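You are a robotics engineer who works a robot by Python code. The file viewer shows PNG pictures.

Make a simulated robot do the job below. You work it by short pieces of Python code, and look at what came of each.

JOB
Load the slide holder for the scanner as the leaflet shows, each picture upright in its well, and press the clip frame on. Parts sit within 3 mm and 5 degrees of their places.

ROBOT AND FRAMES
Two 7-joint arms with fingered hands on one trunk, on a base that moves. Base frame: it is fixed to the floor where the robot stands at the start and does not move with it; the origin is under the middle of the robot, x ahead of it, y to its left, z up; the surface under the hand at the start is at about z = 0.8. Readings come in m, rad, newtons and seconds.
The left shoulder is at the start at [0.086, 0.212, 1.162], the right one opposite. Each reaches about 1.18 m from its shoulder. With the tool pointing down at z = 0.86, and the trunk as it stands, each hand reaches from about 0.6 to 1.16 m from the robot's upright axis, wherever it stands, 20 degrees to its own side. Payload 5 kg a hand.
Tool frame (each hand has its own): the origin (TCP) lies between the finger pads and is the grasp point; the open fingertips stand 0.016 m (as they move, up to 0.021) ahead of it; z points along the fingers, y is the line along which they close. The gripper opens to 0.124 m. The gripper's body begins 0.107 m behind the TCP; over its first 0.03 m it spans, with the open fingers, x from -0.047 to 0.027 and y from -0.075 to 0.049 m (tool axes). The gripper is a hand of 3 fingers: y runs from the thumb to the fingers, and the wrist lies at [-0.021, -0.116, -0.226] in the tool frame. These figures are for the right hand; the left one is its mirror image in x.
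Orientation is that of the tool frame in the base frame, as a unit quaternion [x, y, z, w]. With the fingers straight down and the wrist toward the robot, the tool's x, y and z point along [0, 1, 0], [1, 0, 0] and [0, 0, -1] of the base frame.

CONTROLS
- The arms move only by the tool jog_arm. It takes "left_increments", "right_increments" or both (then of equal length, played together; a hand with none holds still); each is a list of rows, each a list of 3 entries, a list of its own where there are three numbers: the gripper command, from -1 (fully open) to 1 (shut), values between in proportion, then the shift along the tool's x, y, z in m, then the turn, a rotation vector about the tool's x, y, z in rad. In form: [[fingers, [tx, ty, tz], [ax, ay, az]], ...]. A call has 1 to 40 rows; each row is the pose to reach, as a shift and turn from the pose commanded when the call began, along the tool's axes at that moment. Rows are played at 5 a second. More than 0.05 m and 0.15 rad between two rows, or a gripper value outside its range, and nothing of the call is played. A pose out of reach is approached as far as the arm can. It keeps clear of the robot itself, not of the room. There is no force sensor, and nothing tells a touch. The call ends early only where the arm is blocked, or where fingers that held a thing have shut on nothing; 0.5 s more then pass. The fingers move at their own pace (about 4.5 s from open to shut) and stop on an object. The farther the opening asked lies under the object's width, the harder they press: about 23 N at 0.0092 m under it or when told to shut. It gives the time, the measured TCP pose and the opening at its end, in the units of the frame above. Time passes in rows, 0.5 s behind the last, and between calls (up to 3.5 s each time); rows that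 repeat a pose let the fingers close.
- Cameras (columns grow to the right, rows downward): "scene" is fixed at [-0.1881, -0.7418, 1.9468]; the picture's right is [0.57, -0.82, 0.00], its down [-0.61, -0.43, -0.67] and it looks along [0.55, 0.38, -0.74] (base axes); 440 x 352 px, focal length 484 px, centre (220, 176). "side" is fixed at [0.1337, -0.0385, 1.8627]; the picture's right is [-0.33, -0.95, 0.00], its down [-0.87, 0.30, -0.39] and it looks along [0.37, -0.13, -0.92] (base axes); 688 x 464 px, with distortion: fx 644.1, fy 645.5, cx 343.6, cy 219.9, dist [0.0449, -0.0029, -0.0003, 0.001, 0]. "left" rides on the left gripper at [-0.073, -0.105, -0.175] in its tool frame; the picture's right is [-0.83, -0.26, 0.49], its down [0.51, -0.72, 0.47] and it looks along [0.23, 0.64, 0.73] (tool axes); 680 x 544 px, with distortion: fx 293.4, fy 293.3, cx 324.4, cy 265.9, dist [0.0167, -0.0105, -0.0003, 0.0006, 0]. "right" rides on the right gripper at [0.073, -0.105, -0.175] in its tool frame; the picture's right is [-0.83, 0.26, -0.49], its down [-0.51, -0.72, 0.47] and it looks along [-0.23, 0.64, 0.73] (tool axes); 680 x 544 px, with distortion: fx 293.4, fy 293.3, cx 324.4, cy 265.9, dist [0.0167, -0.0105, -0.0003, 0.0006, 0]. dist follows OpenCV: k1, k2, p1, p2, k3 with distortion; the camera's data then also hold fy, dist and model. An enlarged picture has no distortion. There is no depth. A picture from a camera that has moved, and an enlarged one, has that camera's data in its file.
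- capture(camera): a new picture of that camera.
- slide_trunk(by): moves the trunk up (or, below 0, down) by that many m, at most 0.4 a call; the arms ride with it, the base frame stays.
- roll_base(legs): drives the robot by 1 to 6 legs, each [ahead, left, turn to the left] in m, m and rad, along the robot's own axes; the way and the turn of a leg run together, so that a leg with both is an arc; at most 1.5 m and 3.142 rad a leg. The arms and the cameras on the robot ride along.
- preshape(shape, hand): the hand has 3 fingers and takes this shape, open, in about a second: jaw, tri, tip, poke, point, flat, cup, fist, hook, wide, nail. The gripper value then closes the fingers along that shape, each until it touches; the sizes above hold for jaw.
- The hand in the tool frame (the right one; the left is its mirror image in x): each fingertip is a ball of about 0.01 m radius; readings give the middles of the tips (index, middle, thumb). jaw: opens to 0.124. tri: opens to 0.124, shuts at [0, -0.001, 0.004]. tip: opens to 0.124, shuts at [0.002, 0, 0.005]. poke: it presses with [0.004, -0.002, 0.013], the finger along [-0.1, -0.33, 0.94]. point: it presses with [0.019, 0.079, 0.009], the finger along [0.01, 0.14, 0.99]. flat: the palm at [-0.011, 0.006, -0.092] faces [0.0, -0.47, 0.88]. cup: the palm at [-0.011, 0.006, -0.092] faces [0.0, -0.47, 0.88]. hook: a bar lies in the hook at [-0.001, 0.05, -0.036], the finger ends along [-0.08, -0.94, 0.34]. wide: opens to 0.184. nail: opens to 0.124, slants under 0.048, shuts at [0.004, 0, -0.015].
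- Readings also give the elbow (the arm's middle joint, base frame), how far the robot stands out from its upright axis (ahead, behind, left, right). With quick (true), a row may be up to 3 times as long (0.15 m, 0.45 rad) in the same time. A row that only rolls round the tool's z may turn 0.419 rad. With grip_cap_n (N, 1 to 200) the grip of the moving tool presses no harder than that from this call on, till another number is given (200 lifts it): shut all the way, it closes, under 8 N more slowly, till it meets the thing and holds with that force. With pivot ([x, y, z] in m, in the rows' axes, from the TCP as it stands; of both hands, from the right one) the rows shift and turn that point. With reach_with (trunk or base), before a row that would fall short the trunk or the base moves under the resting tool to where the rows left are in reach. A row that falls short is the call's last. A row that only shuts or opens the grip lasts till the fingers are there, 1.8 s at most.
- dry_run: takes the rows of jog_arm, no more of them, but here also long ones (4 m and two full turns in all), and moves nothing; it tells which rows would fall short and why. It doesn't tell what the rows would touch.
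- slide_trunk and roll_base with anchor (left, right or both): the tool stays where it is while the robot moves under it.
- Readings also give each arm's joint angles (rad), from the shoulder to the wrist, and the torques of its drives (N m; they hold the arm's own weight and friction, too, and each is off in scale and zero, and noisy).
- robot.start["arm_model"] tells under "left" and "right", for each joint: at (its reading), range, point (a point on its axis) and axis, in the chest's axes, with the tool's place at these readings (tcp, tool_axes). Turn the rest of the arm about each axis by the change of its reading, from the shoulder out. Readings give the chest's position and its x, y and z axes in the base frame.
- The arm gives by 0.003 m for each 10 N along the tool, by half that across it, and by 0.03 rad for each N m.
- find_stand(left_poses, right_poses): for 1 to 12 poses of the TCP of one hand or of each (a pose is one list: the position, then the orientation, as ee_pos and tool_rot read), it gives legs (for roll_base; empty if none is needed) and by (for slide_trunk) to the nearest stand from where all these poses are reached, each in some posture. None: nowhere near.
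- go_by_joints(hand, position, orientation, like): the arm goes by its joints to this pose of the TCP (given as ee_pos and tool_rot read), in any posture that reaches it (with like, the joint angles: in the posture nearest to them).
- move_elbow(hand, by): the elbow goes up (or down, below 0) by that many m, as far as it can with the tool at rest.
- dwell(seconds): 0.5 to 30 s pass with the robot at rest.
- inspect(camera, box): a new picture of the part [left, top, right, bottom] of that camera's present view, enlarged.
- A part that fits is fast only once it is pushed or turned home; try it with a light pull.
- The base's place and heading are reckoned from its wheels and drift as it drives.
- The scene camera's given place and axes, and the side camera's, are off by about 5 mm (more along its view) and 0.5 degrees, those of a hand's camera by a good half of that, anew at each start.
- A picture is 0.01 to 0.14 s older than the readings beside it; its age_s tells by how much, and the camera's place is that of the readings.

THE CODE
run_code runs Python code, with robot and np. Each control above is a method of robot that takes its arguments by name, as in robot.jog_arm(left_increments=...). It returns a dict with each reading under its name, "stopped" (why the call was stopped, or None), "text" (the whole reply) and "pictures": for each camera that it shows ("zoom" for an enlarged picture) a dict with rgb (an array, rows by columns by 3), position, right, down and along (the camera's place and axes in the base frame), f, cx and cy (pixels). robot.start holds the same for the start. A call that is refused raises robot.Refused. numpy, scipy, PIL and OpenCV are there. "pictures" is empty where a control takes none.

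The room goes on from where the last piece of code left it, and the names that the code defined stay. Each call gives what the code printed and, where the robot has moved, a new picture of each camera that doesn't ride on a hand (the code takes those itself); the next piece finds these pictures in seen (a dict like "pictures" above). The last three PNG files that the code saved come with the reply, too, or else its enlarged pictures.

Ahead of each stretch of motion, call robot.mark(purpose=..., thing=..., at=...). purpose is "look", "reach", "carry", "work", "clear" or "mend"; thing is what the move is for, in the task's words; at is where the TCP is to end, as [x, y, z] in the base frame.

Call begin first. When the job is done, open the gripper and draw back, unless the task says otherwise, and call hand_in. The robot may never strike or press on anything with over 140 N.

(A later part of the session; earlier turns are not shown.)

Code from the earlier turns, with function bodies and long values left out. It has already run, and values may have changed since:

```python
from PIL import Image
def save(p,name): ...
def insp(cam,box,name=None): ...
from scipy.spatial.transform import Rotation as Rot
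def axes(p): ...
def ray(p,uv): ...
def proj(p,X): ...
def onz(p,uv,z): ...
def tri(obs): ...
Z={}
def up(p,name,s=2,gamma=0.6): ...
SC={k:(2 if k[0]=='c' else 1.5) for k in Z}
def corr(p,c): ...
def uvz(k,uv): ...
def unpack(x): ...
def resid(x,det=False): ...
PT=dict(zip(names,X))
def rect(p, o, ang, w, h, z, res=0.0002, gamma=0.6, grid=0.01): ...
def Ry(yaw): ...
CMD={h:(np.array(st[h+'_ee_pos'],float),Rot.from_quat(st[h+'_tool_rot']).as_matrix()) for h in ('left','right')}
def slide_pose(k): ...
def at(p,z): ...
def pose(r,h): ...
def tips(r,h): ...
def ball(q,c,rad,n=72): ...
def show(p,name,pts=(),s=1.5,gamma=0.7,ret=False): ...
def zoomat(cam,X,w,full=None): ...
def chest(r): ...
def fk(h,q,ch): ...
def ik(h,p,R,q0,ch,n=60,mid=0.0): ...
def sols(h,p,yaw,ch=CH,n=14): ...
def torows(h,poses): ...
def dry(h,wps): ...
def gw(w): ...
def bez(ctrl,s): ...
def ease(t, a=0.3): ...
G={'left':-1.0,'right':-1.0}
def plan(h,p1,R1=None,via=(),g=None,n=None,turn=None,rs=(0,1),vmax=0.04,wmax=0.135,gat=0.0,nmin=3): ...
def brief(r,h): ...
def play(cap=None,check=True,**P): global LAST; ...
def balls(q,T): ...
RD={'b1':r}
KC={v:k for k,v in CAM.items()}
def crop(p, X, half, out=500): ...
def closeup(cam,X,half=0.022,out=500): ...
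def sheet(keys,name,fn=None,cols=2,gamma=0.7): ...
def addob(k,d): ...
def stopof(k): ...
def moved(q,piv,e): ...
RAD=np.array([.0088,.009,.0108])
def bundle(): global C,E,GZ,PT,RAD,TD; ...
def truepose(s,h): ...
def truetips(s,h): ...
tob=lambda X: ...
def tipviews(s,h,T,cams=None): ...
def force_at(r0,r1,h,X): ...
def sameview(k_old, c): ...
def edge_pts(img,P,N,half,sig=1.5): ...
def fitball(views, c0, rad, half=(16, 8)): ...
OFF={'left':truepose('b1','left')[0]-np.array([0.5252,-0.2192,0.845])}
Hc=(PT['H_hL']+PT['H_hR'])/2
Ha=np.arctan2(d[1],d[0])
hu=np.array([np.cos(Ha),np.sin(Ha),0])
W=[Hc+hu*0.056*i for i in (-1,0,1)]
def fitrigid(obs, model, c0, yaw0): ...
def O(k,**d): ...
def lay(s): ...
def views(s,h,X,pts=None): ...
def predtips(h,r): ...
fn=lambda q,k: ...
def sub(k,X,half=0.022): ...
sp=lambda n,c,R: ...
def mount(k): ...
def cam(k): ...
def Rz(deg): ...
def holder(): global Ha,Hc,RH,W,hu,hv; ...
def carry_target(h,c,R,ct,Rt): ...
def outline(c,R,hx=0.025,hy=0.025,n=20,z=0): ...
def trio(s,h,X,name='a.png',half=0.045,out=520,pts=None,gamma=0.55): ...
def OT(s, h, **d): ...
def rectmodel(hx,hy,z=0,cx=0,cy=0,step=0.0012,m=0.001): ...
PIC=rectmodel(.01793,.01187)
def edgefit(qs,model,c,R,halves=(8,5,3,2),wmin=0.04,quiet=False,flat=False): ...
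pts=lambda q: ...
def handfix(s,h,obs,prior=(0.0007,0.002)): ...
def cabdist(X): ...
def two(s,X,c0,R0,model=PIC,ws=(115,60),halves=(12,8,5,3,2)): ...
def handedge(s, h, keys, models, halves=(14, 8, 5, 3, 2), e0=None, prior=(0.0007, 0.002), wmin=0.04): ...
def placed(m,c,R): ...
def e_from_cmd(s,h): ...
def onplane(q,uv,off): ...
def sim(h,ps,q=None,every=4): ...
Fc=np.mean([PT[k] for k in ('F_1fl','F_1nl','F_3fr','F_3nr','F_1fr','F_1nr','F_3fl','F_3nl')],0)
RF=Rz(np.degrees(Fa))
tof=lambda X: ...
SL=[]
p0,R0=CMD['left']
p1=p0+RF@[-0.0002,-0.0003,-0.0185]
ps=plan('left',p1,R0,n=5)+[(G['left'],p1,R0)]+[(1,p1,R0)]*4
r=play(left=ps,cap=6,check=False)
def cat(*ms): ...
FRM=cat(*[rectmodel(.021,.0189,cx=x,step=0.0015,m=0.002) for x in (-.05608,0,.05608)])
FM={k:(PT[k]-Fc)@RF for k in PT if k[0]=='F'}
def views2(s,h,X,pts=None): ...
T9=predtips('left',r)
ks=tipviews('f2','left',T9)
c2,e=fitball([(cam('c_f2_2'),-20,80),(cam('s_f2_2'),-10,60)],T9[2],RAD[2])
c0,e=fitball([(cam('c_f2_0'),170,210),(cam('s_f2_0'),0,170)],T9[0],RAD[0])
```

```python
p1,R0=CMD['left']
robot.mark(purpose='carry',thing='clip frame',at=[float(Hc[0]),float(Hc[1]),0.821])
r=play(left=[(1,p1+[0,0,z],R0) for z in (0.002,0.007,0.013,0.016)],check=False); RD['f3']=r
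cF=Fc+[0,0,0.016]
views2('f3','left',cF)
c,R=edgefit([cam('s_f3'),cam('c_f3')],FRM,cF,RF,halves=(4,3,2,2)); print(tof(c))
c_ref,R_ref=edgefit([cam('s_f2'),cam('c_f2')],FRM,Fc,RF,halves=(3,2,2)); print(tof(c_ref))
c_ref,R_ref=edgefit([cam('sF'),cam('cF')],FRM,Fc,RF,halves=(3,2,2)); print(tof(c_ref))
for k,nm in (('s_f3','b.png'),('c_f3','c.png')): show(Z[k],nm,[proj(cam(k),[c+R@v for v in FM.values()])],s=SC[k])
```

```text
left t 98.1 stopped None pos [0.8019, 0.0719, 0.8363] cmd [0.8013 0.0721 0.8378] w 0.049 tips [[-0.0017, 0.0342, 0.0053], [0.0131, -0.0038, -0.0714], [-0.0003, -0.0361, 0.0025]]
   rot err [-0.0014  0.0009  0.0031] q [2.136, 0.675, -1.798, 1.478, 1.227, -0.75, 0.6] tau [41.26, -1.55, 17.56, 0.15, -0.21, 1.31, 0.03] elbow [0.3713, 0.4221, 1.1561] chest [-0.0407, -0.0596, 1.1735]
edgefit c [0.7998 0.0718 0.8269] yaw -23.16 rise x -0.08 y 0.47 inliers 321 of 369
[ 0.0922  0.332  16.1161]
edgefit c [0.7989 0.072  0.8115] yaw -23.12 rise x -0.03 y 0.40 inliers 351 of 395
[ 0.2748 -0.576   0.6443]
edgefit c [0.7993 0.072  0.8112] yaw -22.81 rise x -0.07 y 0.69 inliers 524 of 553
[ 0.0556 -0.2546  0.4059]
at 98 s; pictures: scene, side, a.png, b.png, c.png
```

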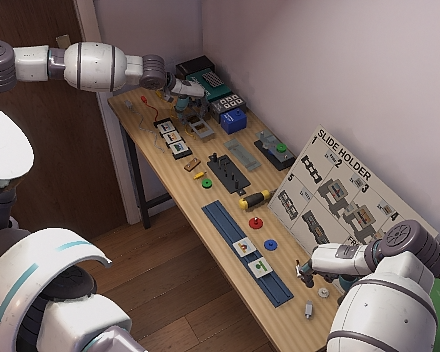

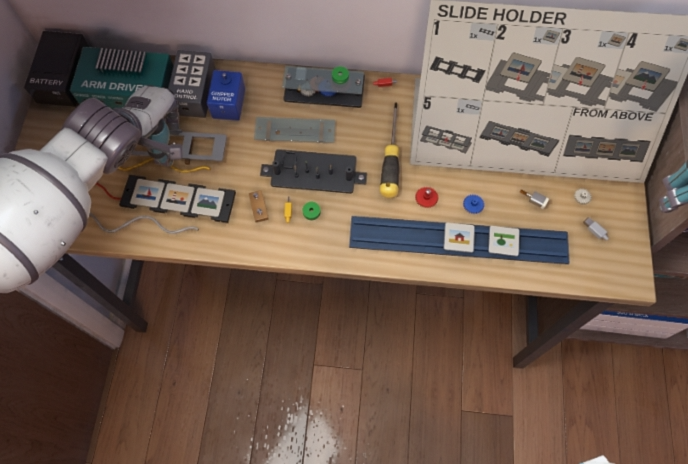

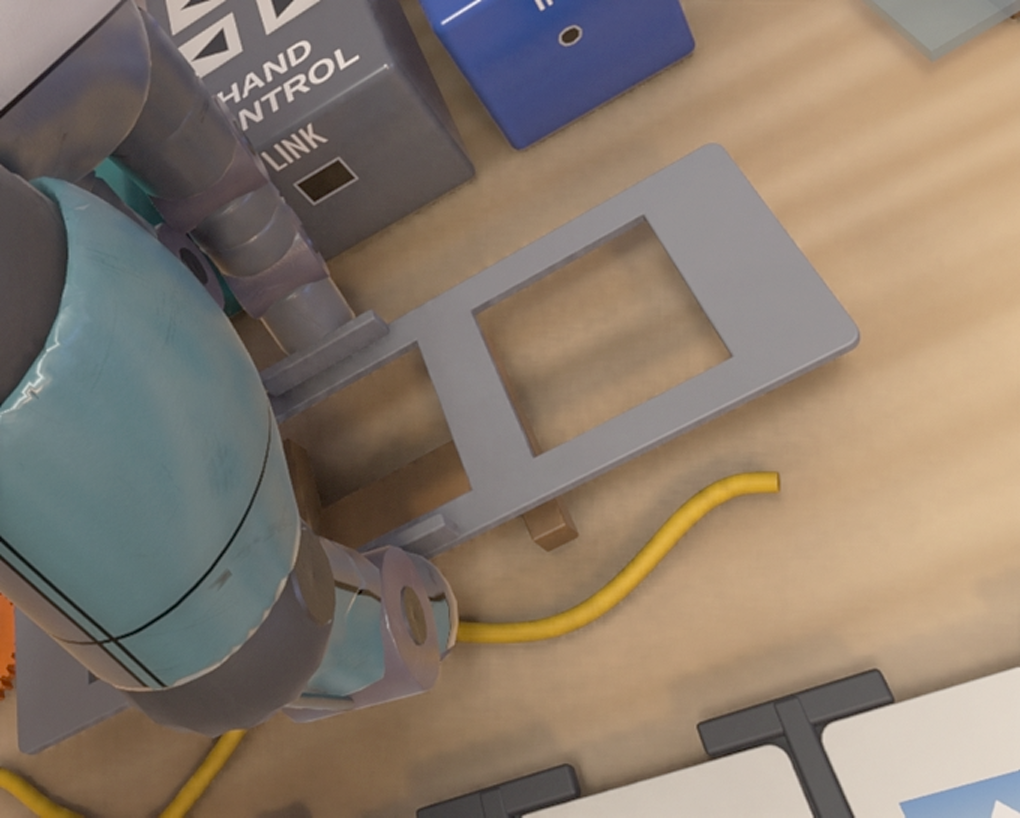

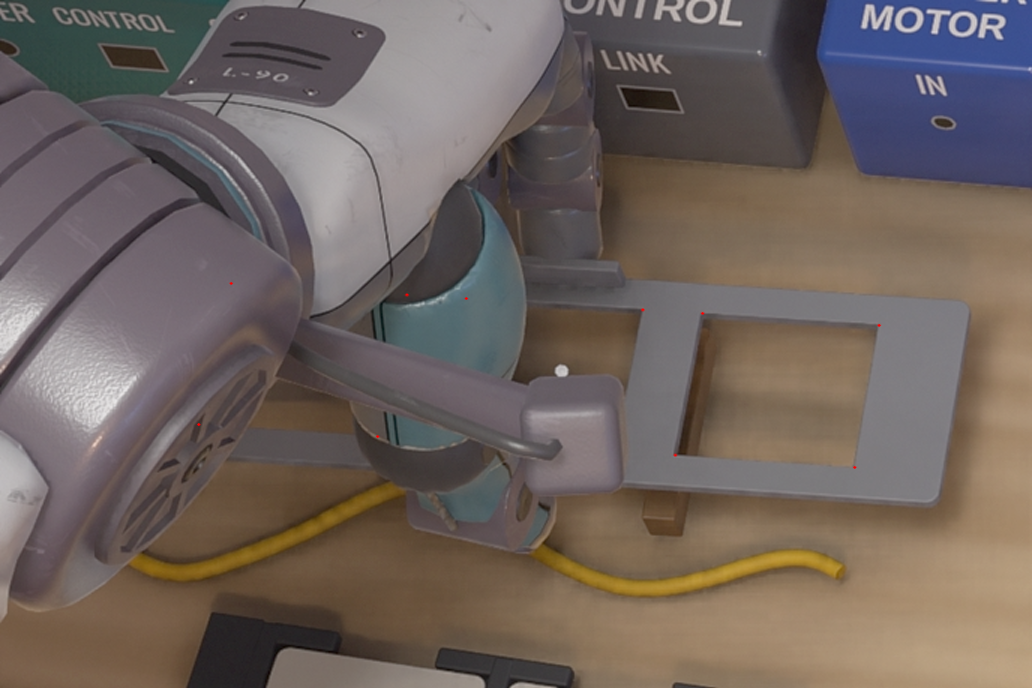

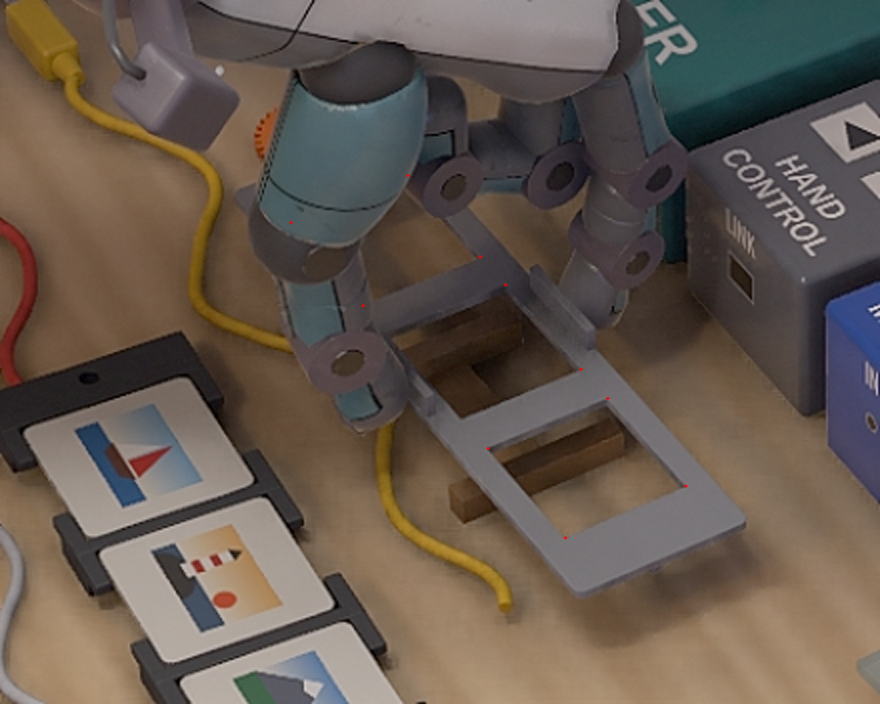

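```python
p0,R0=CMD['left']; ct=Hc+RH@[0,-0.00025,0.0145]
p1,R1=carry_target('left',c,Rz(np.degrees(np.arctan2(R[1,1],R[0,1]))-90),ct,RH)
r=play(left=plan('left',p1,R1,via=[p0+[0,0,0.012],p1+[0,0,0.018]],vmax=0.018)); RD['f4']=r
views2('f4','left',ct)
c,R=edgefit([cam('s_f4'),cam('c_f4')],FRM,ct,RH,halves=(5,3,2,2)); print((c-Hc)@RH*1000)
for k,nm in (('s_f4','b.png'),('c_f4','c.png')): show(Z[k],nm,[proj(cam(k),[c+R@v for v in FM.values()])],s=SC[k])
```

```text
left t 100.7 stopped None pos [0.7013, 0.0897, 0.8328] cmd [0.7013 0.0884 0.8344] w 0.049 tips [[-0.0017, 0.0342, 0.0053], [0.0131, -0.0038, -0.0714], [-0.0003, -0.0361, 0.0025]]
   rot err [ 0.0008 -0.0013 -0.0009] q [2.168, 0.85, -1.836, 1.78, 1.133, -0.749, 0.663] tau [35.96, -1.02, 18.09, 1.65, -0.2, 1.45, 0.02] elbow [0.3231, 0.4844, 1.1604] chest [-0.0398, -0.0596, 1.171]
edgefit c [0.7    0.0882 0.8245] yaw -28.20 rise x 0.10 y 0.43 inliers 317 of 360
[-0.1573 -0.1939 15.5161]
at 101 s; pictures: scene, side, a.png, b.png, c.png
```

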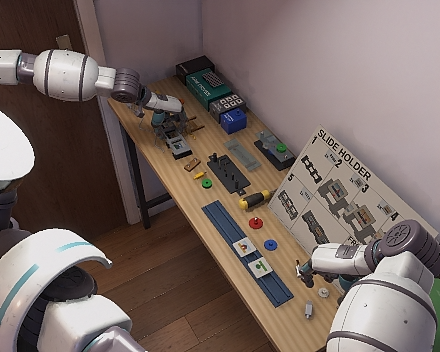

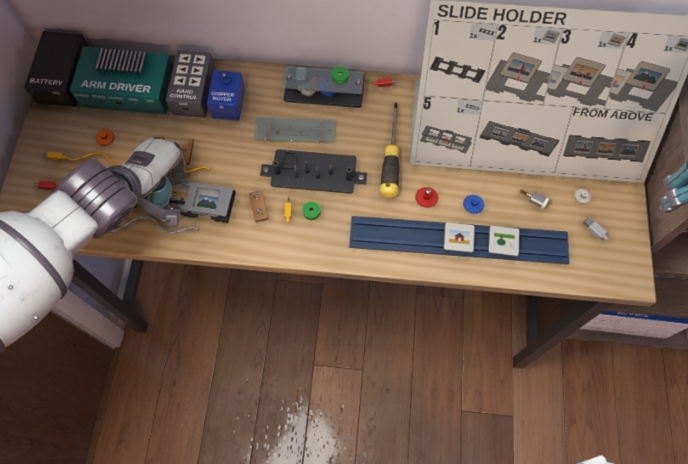

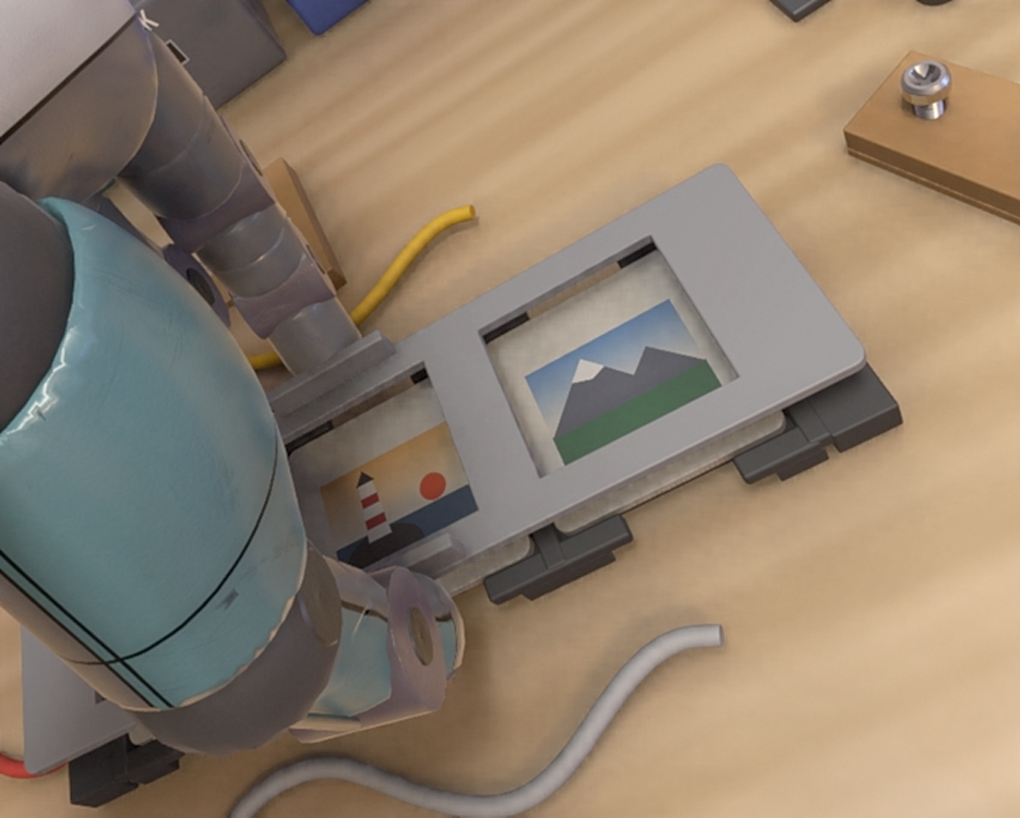

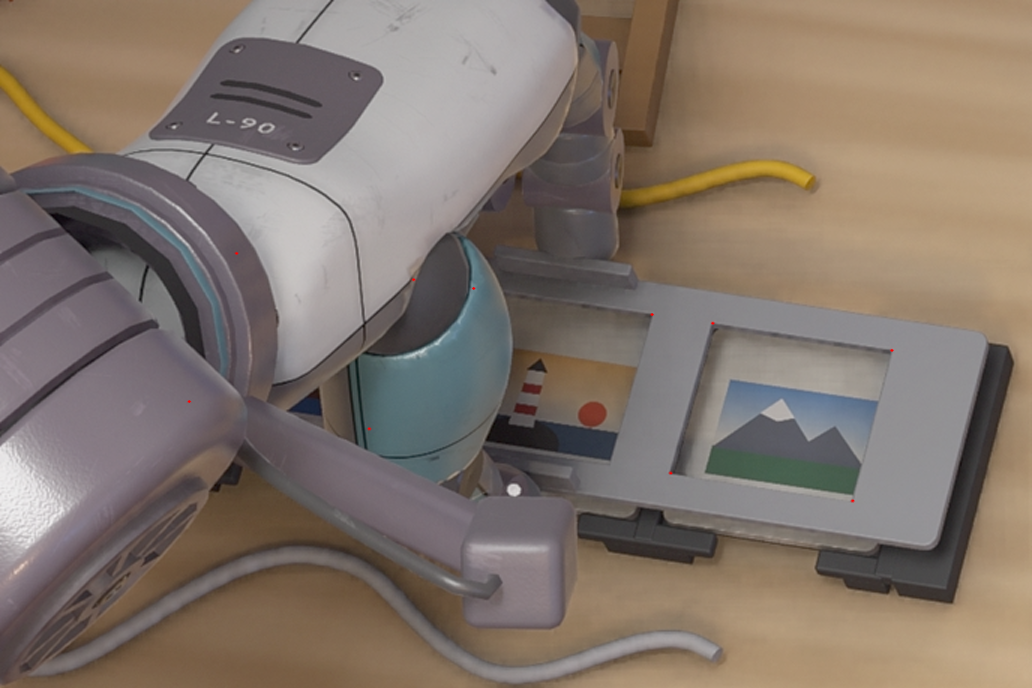

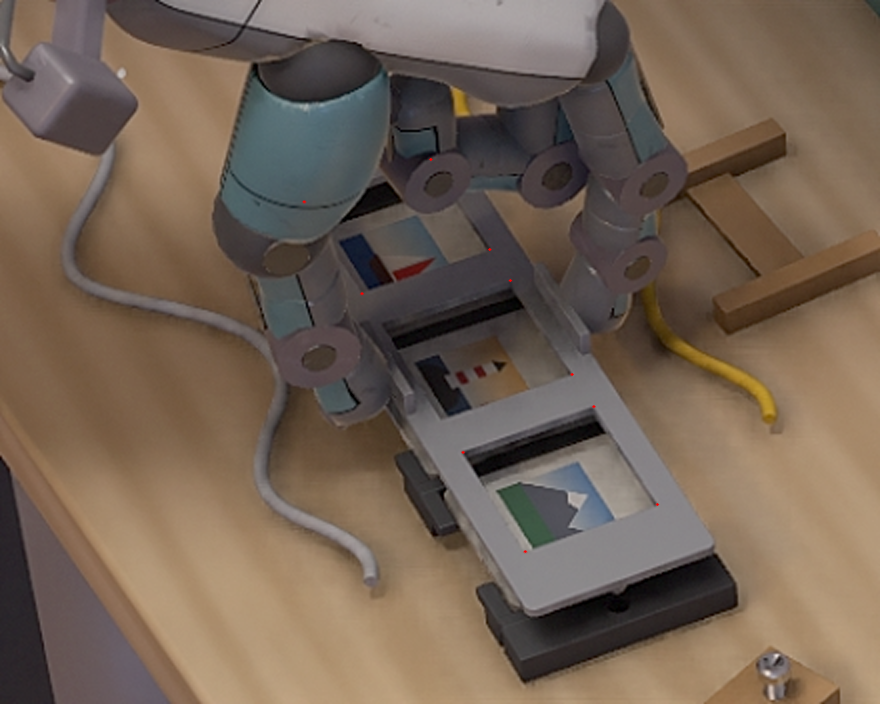

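```python
p0,R0=CMD['left']
ps=[(1,p0+RH@[0.0001,0,-z],R0) for z in (0.001,0.003,0.005,0.0068,0.0084,0.0098,0.011,0.012,0.0125)]
r=play(left=ps,check=False); RD['f5']=r; print(force_at(RD['f4'],r,'left',p0))
ct=Hc+[0,0,0.005]
views2('f5','left',ct)
def framefit(s,zs=(0.003,0.005,0.007,0.009)):
    for z in zs:
        c,R=edgefit([cam('s_'+s),cam('c_'+s)],FRM,Hc+[0,0,z],RH,halves=(3,3,2,2)); print('   ',(c-Hc)@RH*1000)
framefit('f5')
```

```text
left t 102.8 stopped None pos [0.7011, 0.0884, 0.822] cmd [0.7013 0.0883 0.8219] w 0.0489 tips [[-0.0003, 0.0347, 0.005], [0.0131, -0.0038, -0.0714], [-0.0003, -0.0361, 0.0025]]
   rot err [ 0.0008 -0.0013 -0.0009] q [2.147, 0.846, -1.834, 1.775, 1.112, -0.74, 0.674] tau [33.93, -1.53, 16.46, 1.9, -0.08, 1.09, 0.1] elbow [0.3225, 0.488, 1.1597] chest [-0.0402, -0.0595, 1.1711]
(array([0.4516, 0.1006, 2.7375]), array([-0.2008,  0.8135, -0.1406, -0.0713,  0.7441,  1.2071, -3.7268]))
edgefit c [0.7002 0.0882 0.8131] yaw -28.24 rise x 0.15 y 0.53 inliers 361 of 390
    [-0.2835 -0.1145  4.1275]
edgefit c [0.7002 0.0883 0.8131] yaw -28.23 rise x 0.14 y 0.54 inliers 362 of 391
    [-0.288  -0.116   4.1227]
edgefit c [0.6985 0.0879 0.8162] yaw -28.34 rise x 0.45 y 0.33 inliers 256 of 287
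    [ 0.7686 -1.3756  7.2387]
edgefit c [0.7001 0.0881 0.8187] yaw -28.68 rise x 1.84 y 0.91 inliers 96 of 157
    [-0.1097 -0.0533  9.7502]
at 103 s; pictures: scene, side, a.png, b.png, c.png
```

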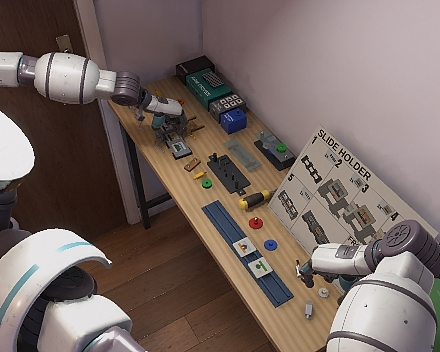

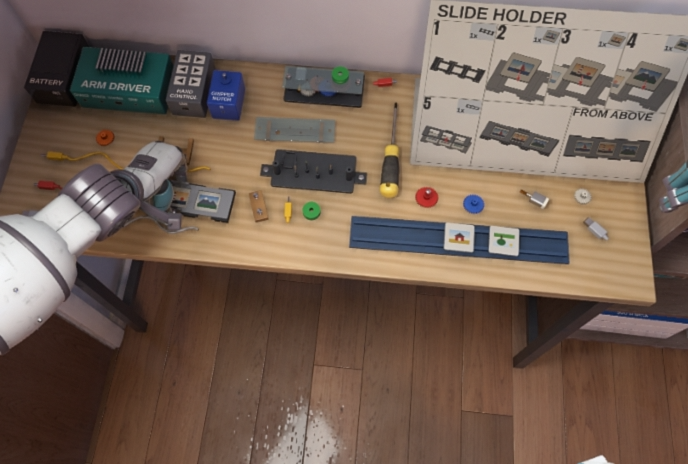

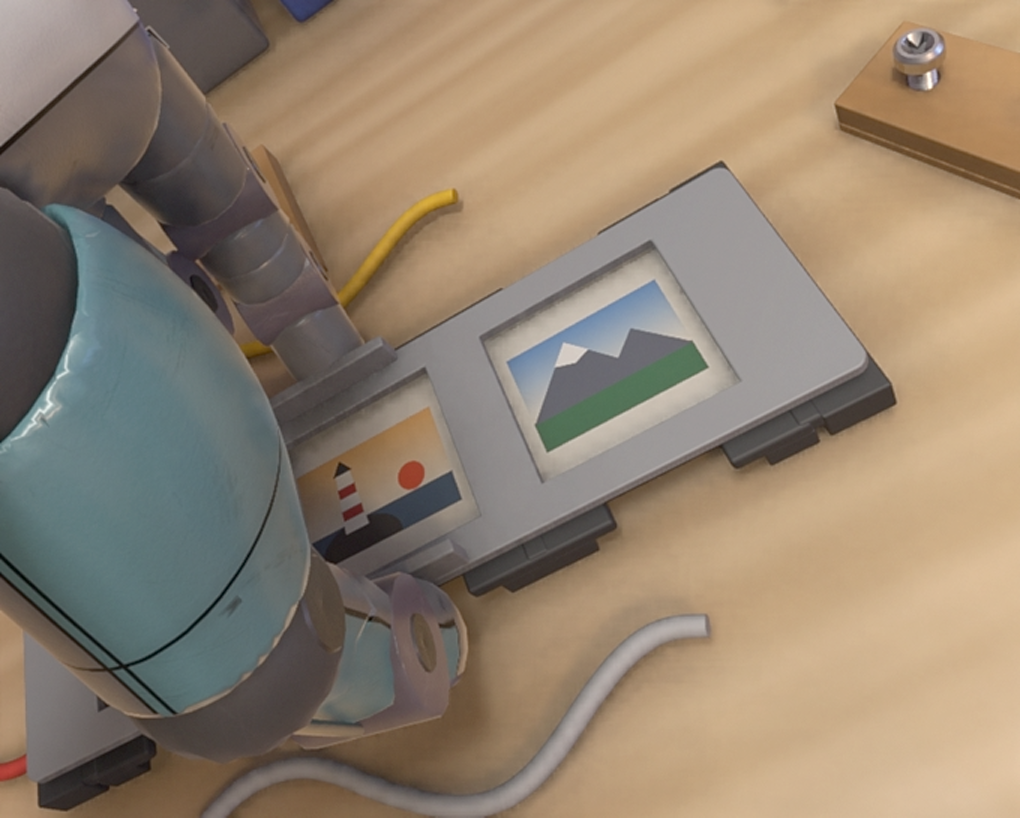

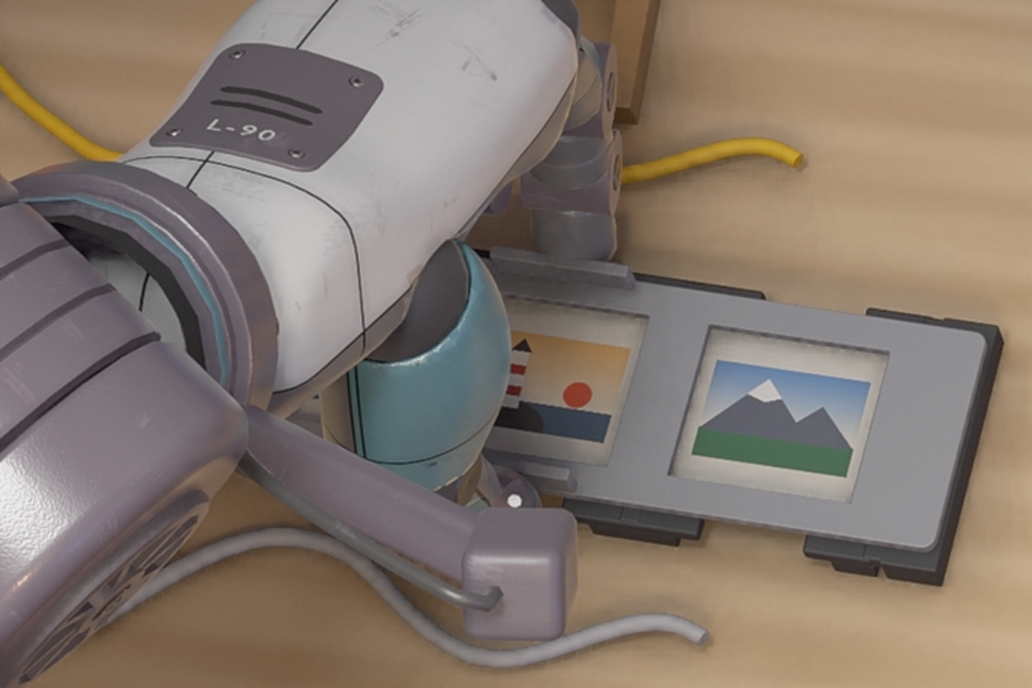

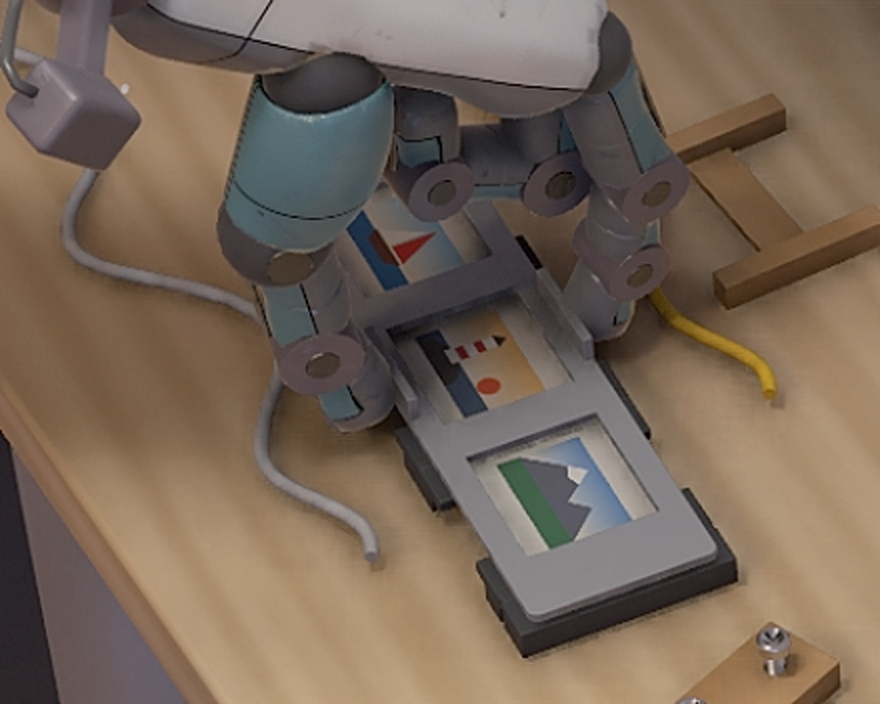

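```python
p0,R0=CMD['left']; pF5=p0.copy()
robot.mark(purpose='work',thing='clip frame',at=(p0+[0,0,-0.001]).tolist())
ps=[(1,p0+[0,0,-z],R0) for z in (0.0003,0.001,0.002,0.003,0.004,0.005)]
r=play(left=ps,cap=12,check=False); RD['f6']=r; print(force_at(RD['f4'],r,'left',p0))
views2('f6','left',ct); framefit('f6',(0.003,0.004))
```

```text
left t 104.2 stopped None pos [0.7021, 0.0879, 0.8199] cmd [0.7013 0.0883 0.8169] w 0.0471 tips [[-0.0003, 0.0347, 0.005], [0.0138, -0.0035, -0.0693], [0.0003, -0.035, 0.003]]
   rot err [ 0.0008 -0.0013 -0.0009] q [2.143, 0.846, -1.833, 1.773, 1.11, -0.737, 0.672] tau [30.03, -2.12, 12.82, 1.57, 0.11, 0.62, -0.01] elbow [0.3216, 0.4863, 1.1527] chest [-0.0403, -0.0595, 1.1709]
(array([-0.2194,  0.7091,  8.9957]), array([-1.0256,  1.1947,  0.5819,  0.5226,  0.2889,  0.8133, -2.0803]))
edgefit c [0.6998 0.0884 0.8123] yaw -28.18 rise x 0.08 y -2.68 inliers 367 of 422
    [-0.2415 -0.4862  3.3464]
edgefit c [0.6998 0.0884 0.8123] yaw -28.16 rise x 0.06 y -2.68 inliers 363 of 422
    [-0.248  -0.4926  3.357 ]
at 104 s; pictures: scene, side, a.png, b.png, c.png
```

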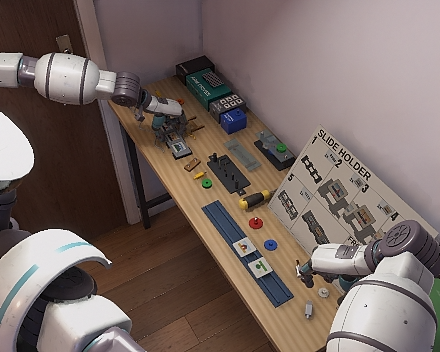

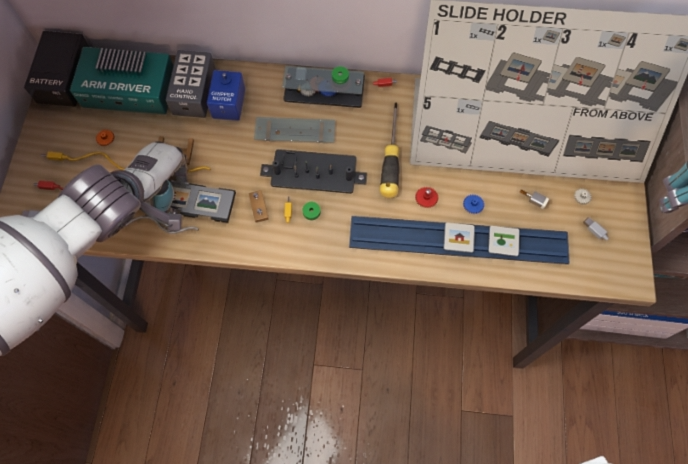

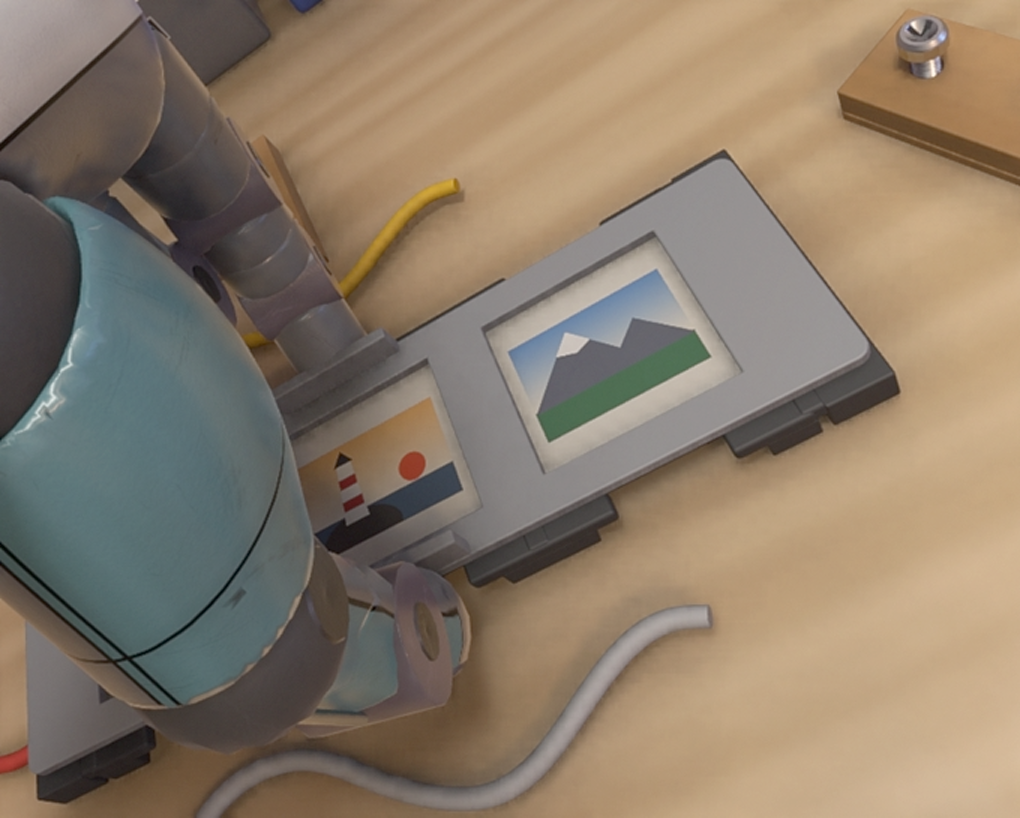

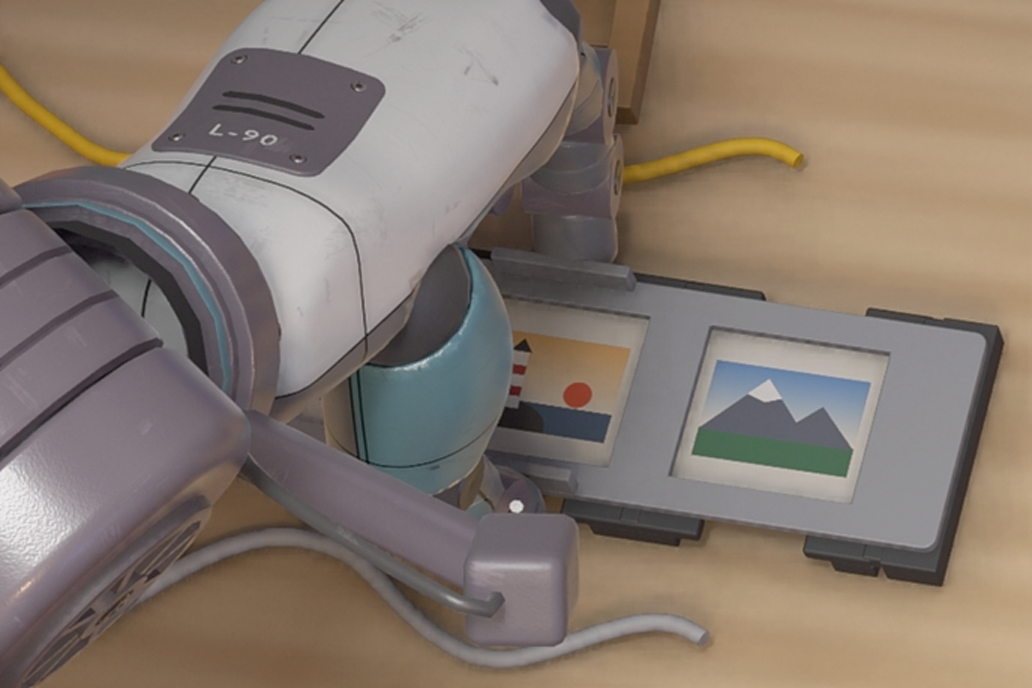

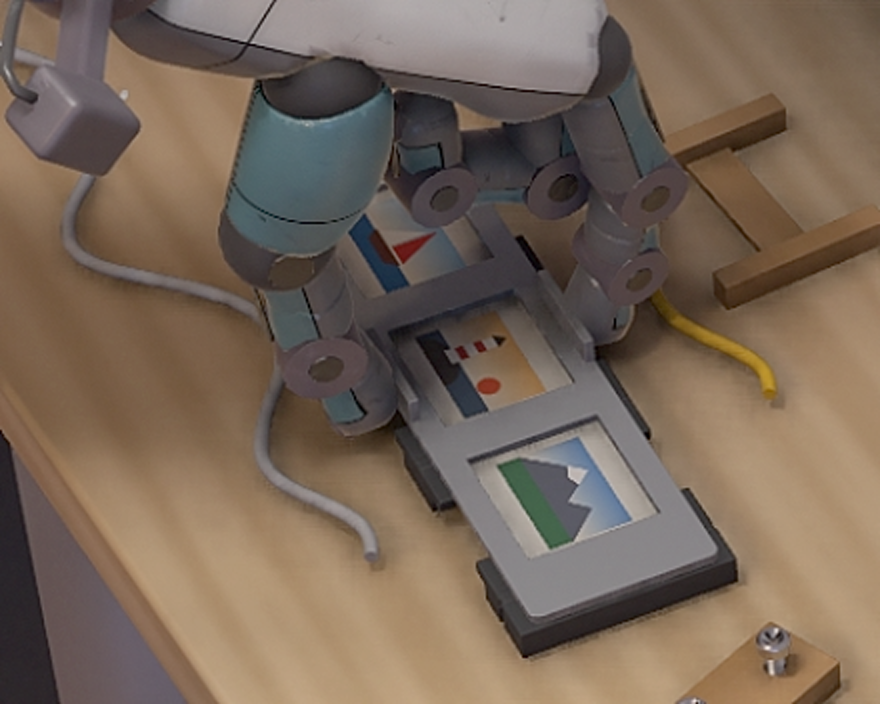

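```python
def flatfit(s,z=0.0035):
    Rf=RH@Rot.from_euler('x',0.55,degrees=True).as_matrix()
    # only edges whose side faces are hidden from the fixed cameras: near and right edges of the windows
    P,D=FRM; cx=np.round(P[:,0]/0.05608)*0.05608; m=(P[:,1]<-0.0188)|(P[:,0]-cx>0.0209)
    c,R=edgefit([cam('s_'+s),cam('c_'+s)],(P[m],D[m]),Hc+[0,0,z],Rf,halves=(3,2,2),flat=True); print('   ',s,(c-Hc)@RH*1000)
flatfit('f5'); flatfit('f6')
XR=Hc+hu*0.095; XL=Hc-hu*0.09-hv*0.027
ims=[show(crop(cam(k),XR,0.035,500),None,s=1,gamma=0.5,ret=True) for k in ('c_f5','c_f6')]
q=closeup('right',XR,0.035); ims.append(show(q,None,s=1,gamma=0.5,ret=True))
q=closeup('left',XR-hv*0.027-hu*0.008,0.02); Z['l_f6_R']=q; ims.append(show(q,None,s=1,gamma=0.5,ret=True))
Image.fromarray(np.vstack([np.hstack(ims[:2]),np.hstack(ims[2:])])).save('a.png')
q=closeup('left',XL,0.02); Z['l_f6_L']=q; show(q,'b.png',s=1,gamma=0.5)
```

```text
edgefit c [0.7001 0.0883 0.8131] yaw -28.14 rise x 0.00 y 0.55 inliers 210 of 241
    f5 [-0.3239 -0.1672  4.0919]
edgefit c [0.7003 0.0882 0.8123] yaw -28.19 rise x 0.00 y 0.55 inliers 215 of 240
    f6 [-0.3031  0.0287  3.3584]
at 104 s; pictures: a.png, b.png
```

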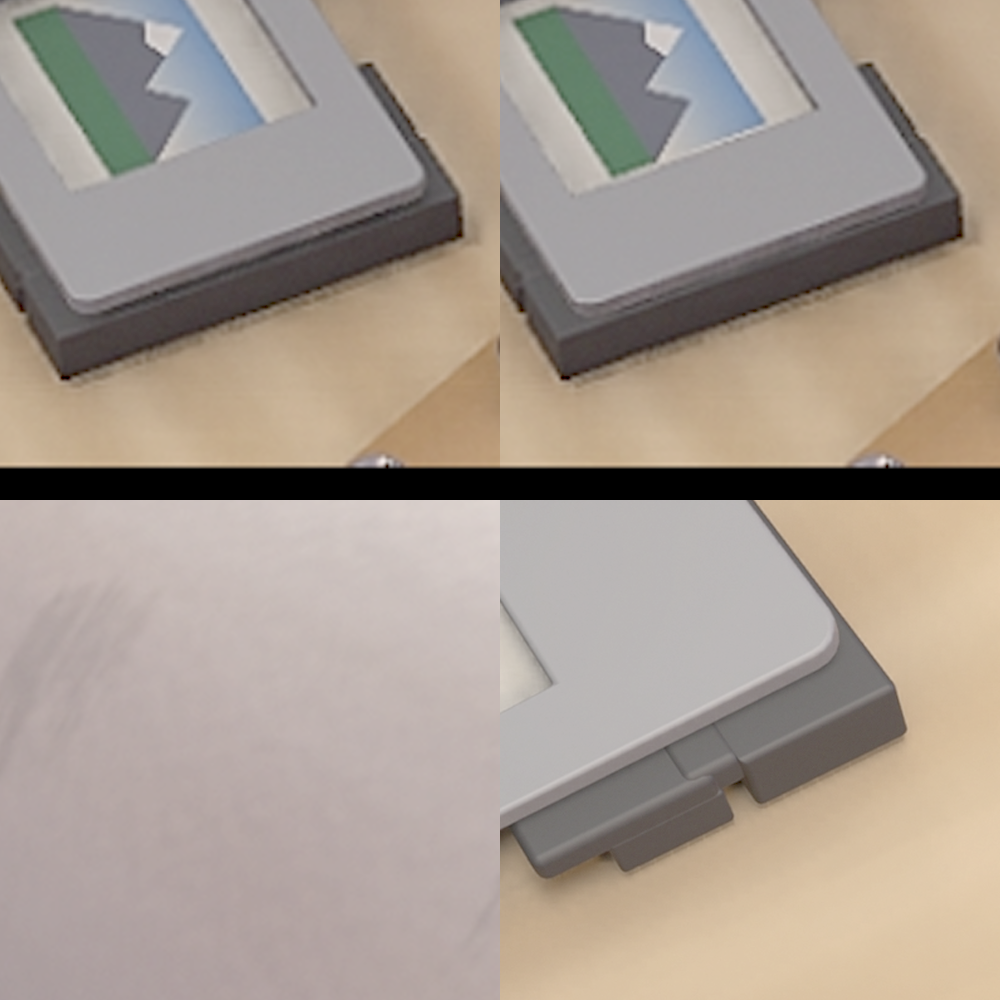

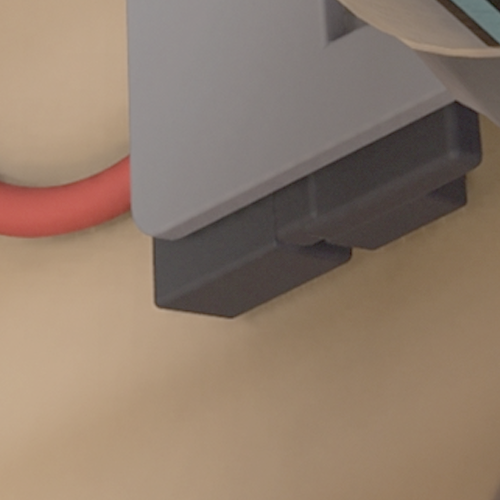

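```python
p0,R0=CMD['left']
ps=[(1,p0+[0,0,-z],R0) for z in (0.0005,0.0015,0.003,0.004,0.005)]
r=play(left=ps,cap=20,check=False); RD['f7']=r; print(force_at(RD['f4'],r,'left',pF5))
views2('f7','left',ct); framefit('f7',(0.003,)); flatfit('f7',0.003)
```

```text
left t 105.3 stopped None pos [0.7021, 0.0887, 0.8198] cmd [0.7013 0.0883 0.8119] w 0.0471 tips [[0.0003, 0.0325, 0.0047], [0.0136, -0.0028, -0.0714], [0.0003, -0.035, 0.003]]
   rot err [-0.0026 -0.0034 -0.0026] q [2.14, 0.845, -1.831, 1.77, 1.107, -0.737, 0.674] tau [24.91, -2.07, 9.24, 1.75, 0.21, 0.13, -0.06] elbow [0.322, 0.4834, 1.154] chest [-0.0417, -0.0597, 1.1708]
(array([-1.4314,  1.53  , 16.0853]), array([-0.2829,  0.0531,  0.3877, -0.5492,  0.812 ,  0.7125, -2.6555]))
edgefit c [0.6999 0.0884 0.8123] yaw -28.09 rise x -0.14 y -2.62 inliers 370 of 420
    [-0.2922 -0.43    3.2935]
edgefit c [0.7003 0.0881 0.8122] yaw -28.18 rise x 0.00 y 0.55 inliers 213 of 237
    f7 [-0.266   0.0831  3.2436]
at 105 s; pictures: scene, side, a.png, b.png, c.png
```

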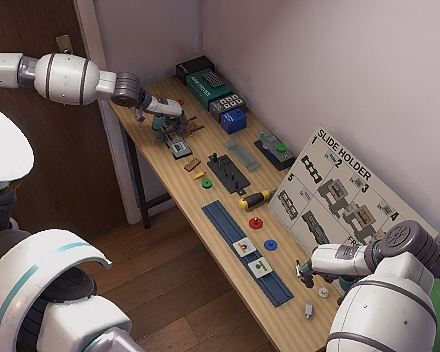

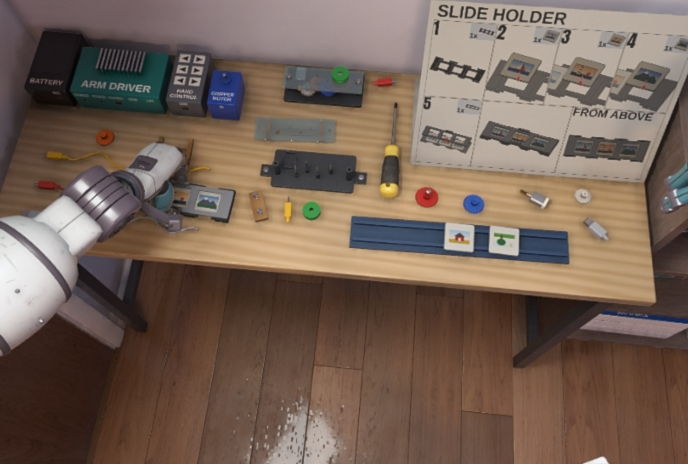

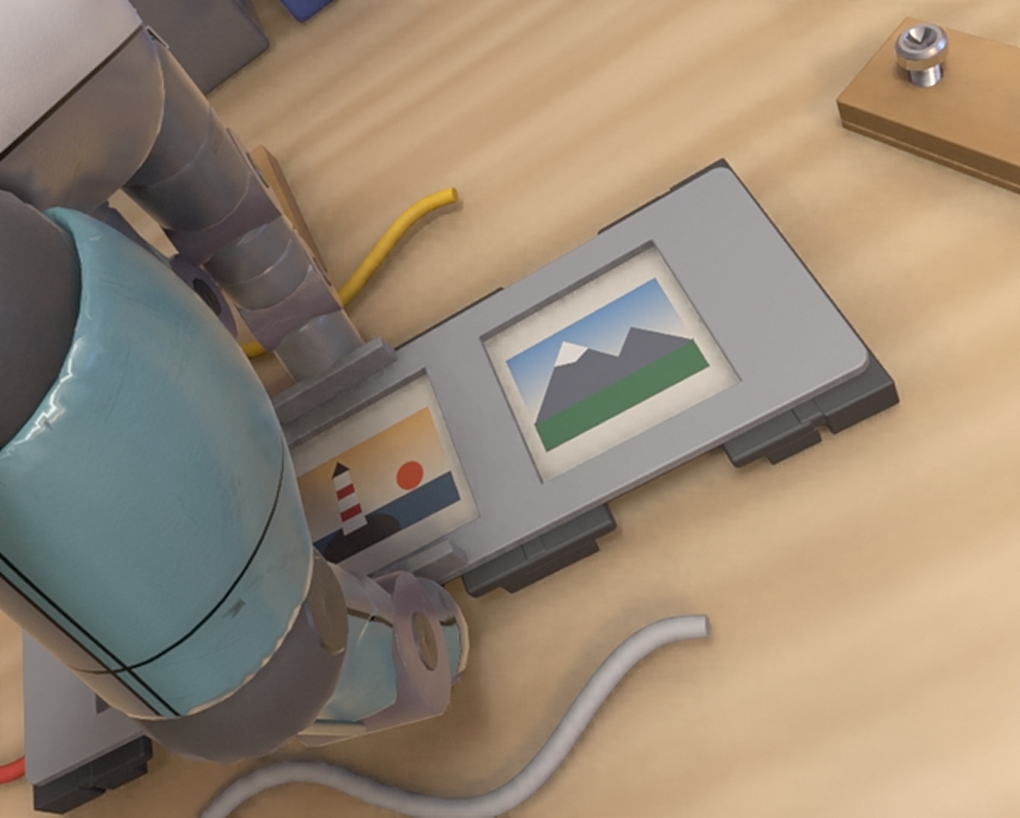

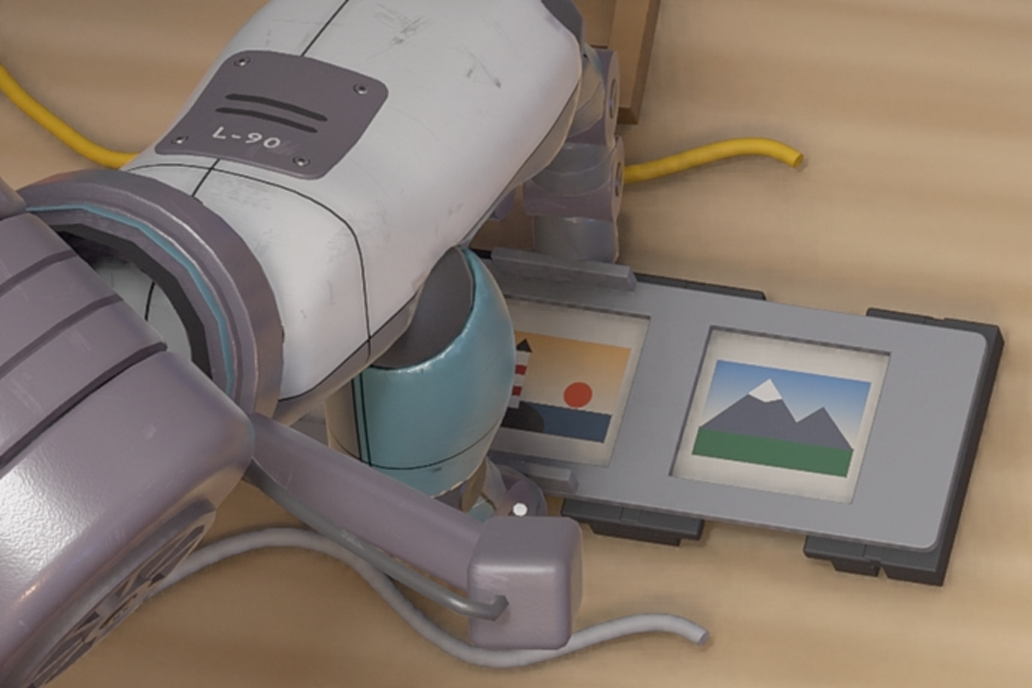

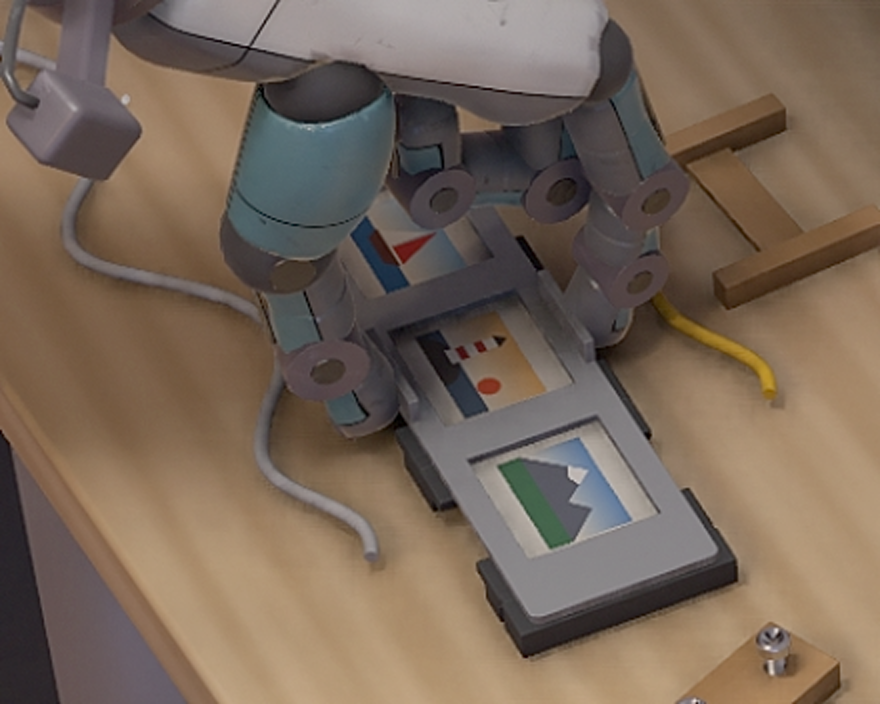

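```python
p0,R0=CMD['left']
robot.mark(purpose='work',thing='clip frame',at=(pF5+[0,0,0.004]).tolist())
ps=[(1,pF5+[0,0,z],R0) for z in (-0.008,-0.005,-0.002,0.0,0.0015,0.003,0.004)]
r=play(left=ps,cap=12,check=False); RD['f8']=r; print(force_at(RD['f4'],r,'left',pF5))
views2('f8','left',ct); framefit('f8',(0.0055,0.007,0.0085))
for z in (0.0006,0.0025,0.0045):
    cb,Rb_=edgefit([cam('s_f8'),cam('c_f8')],PIC,W[2]+[0,0,z],RH,halves=(3,3,2)); print('   mountain',(cb-W[2])@RH*1000)
```

```text
left t 107.7 stopped None pos [0.7011, 0.0886, 0.8246] cmd [0.7013 0.0883 0.8259] w 0.0464 tips [[0.0003, 0.0325, 0.0047], [0.0136, -0.0028, -0.0714], [0.0001, -0.0357, 0.0047]]
   rot err [-0.002  -0.0007  0.0001] q [2.152, 0.846, -1.84, 1.775, 1.119, -0.738, 0.672] tau [36.92, -0.91, 18.55, 1.8, -0.31, 1.39, 0.02] elbow [0.324, 0.4849, 1.1592] chest [-0.0402, -0.0586, 1.1727]
(array([ 0.2624, -0.717 , -1.2525]), array([-0.2846,  0.7787,  0.0947, -0.8349,  0.6013,  0.3876, -0.4916]))
edgefit c [0.6995 0.0884 0.8161] yaw -27.56 rise x 0.03 y -2.26 inliers 362 of 417
    [-0.092  -0.7202  7.1468]
edgefit c [0.6995 0.0884 0.8161] yaw -27.54 rise x 0.00 y -2.27 inliers 364 of 422
    [-0.099  -0.7293  7.1588]
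edgefit c [0.6995 0.0884 0.8161] yaw -27.53 rise x 0.01 y -2.22 inliers 370 of 421
    [-0.1063 -0.7312  7.1477]
edgefit c [0.673  0.0396 0.8121] yaw -28.13 rise x 0.05 y 1.82 inliers 58 of 77
   mountain [-0.5569 -1.0232  3.1325]
edgefit c [0.6741 0.0385 0.8136] yaw -27.61 rise x 0.31 y 1.10 inliers 177 of 185
   mountain [-0.1217  0.4255  4.614 ]
edgefit c [0.6741 0.0385 0.8136] yaw -27.58 rise x 0.32 y 1.04 inliers 177 of 185
   mountain [-0.1338  0.4449  4.5781]
at 108 s; pictures: scene, side, a.png, b.png, c.png
```

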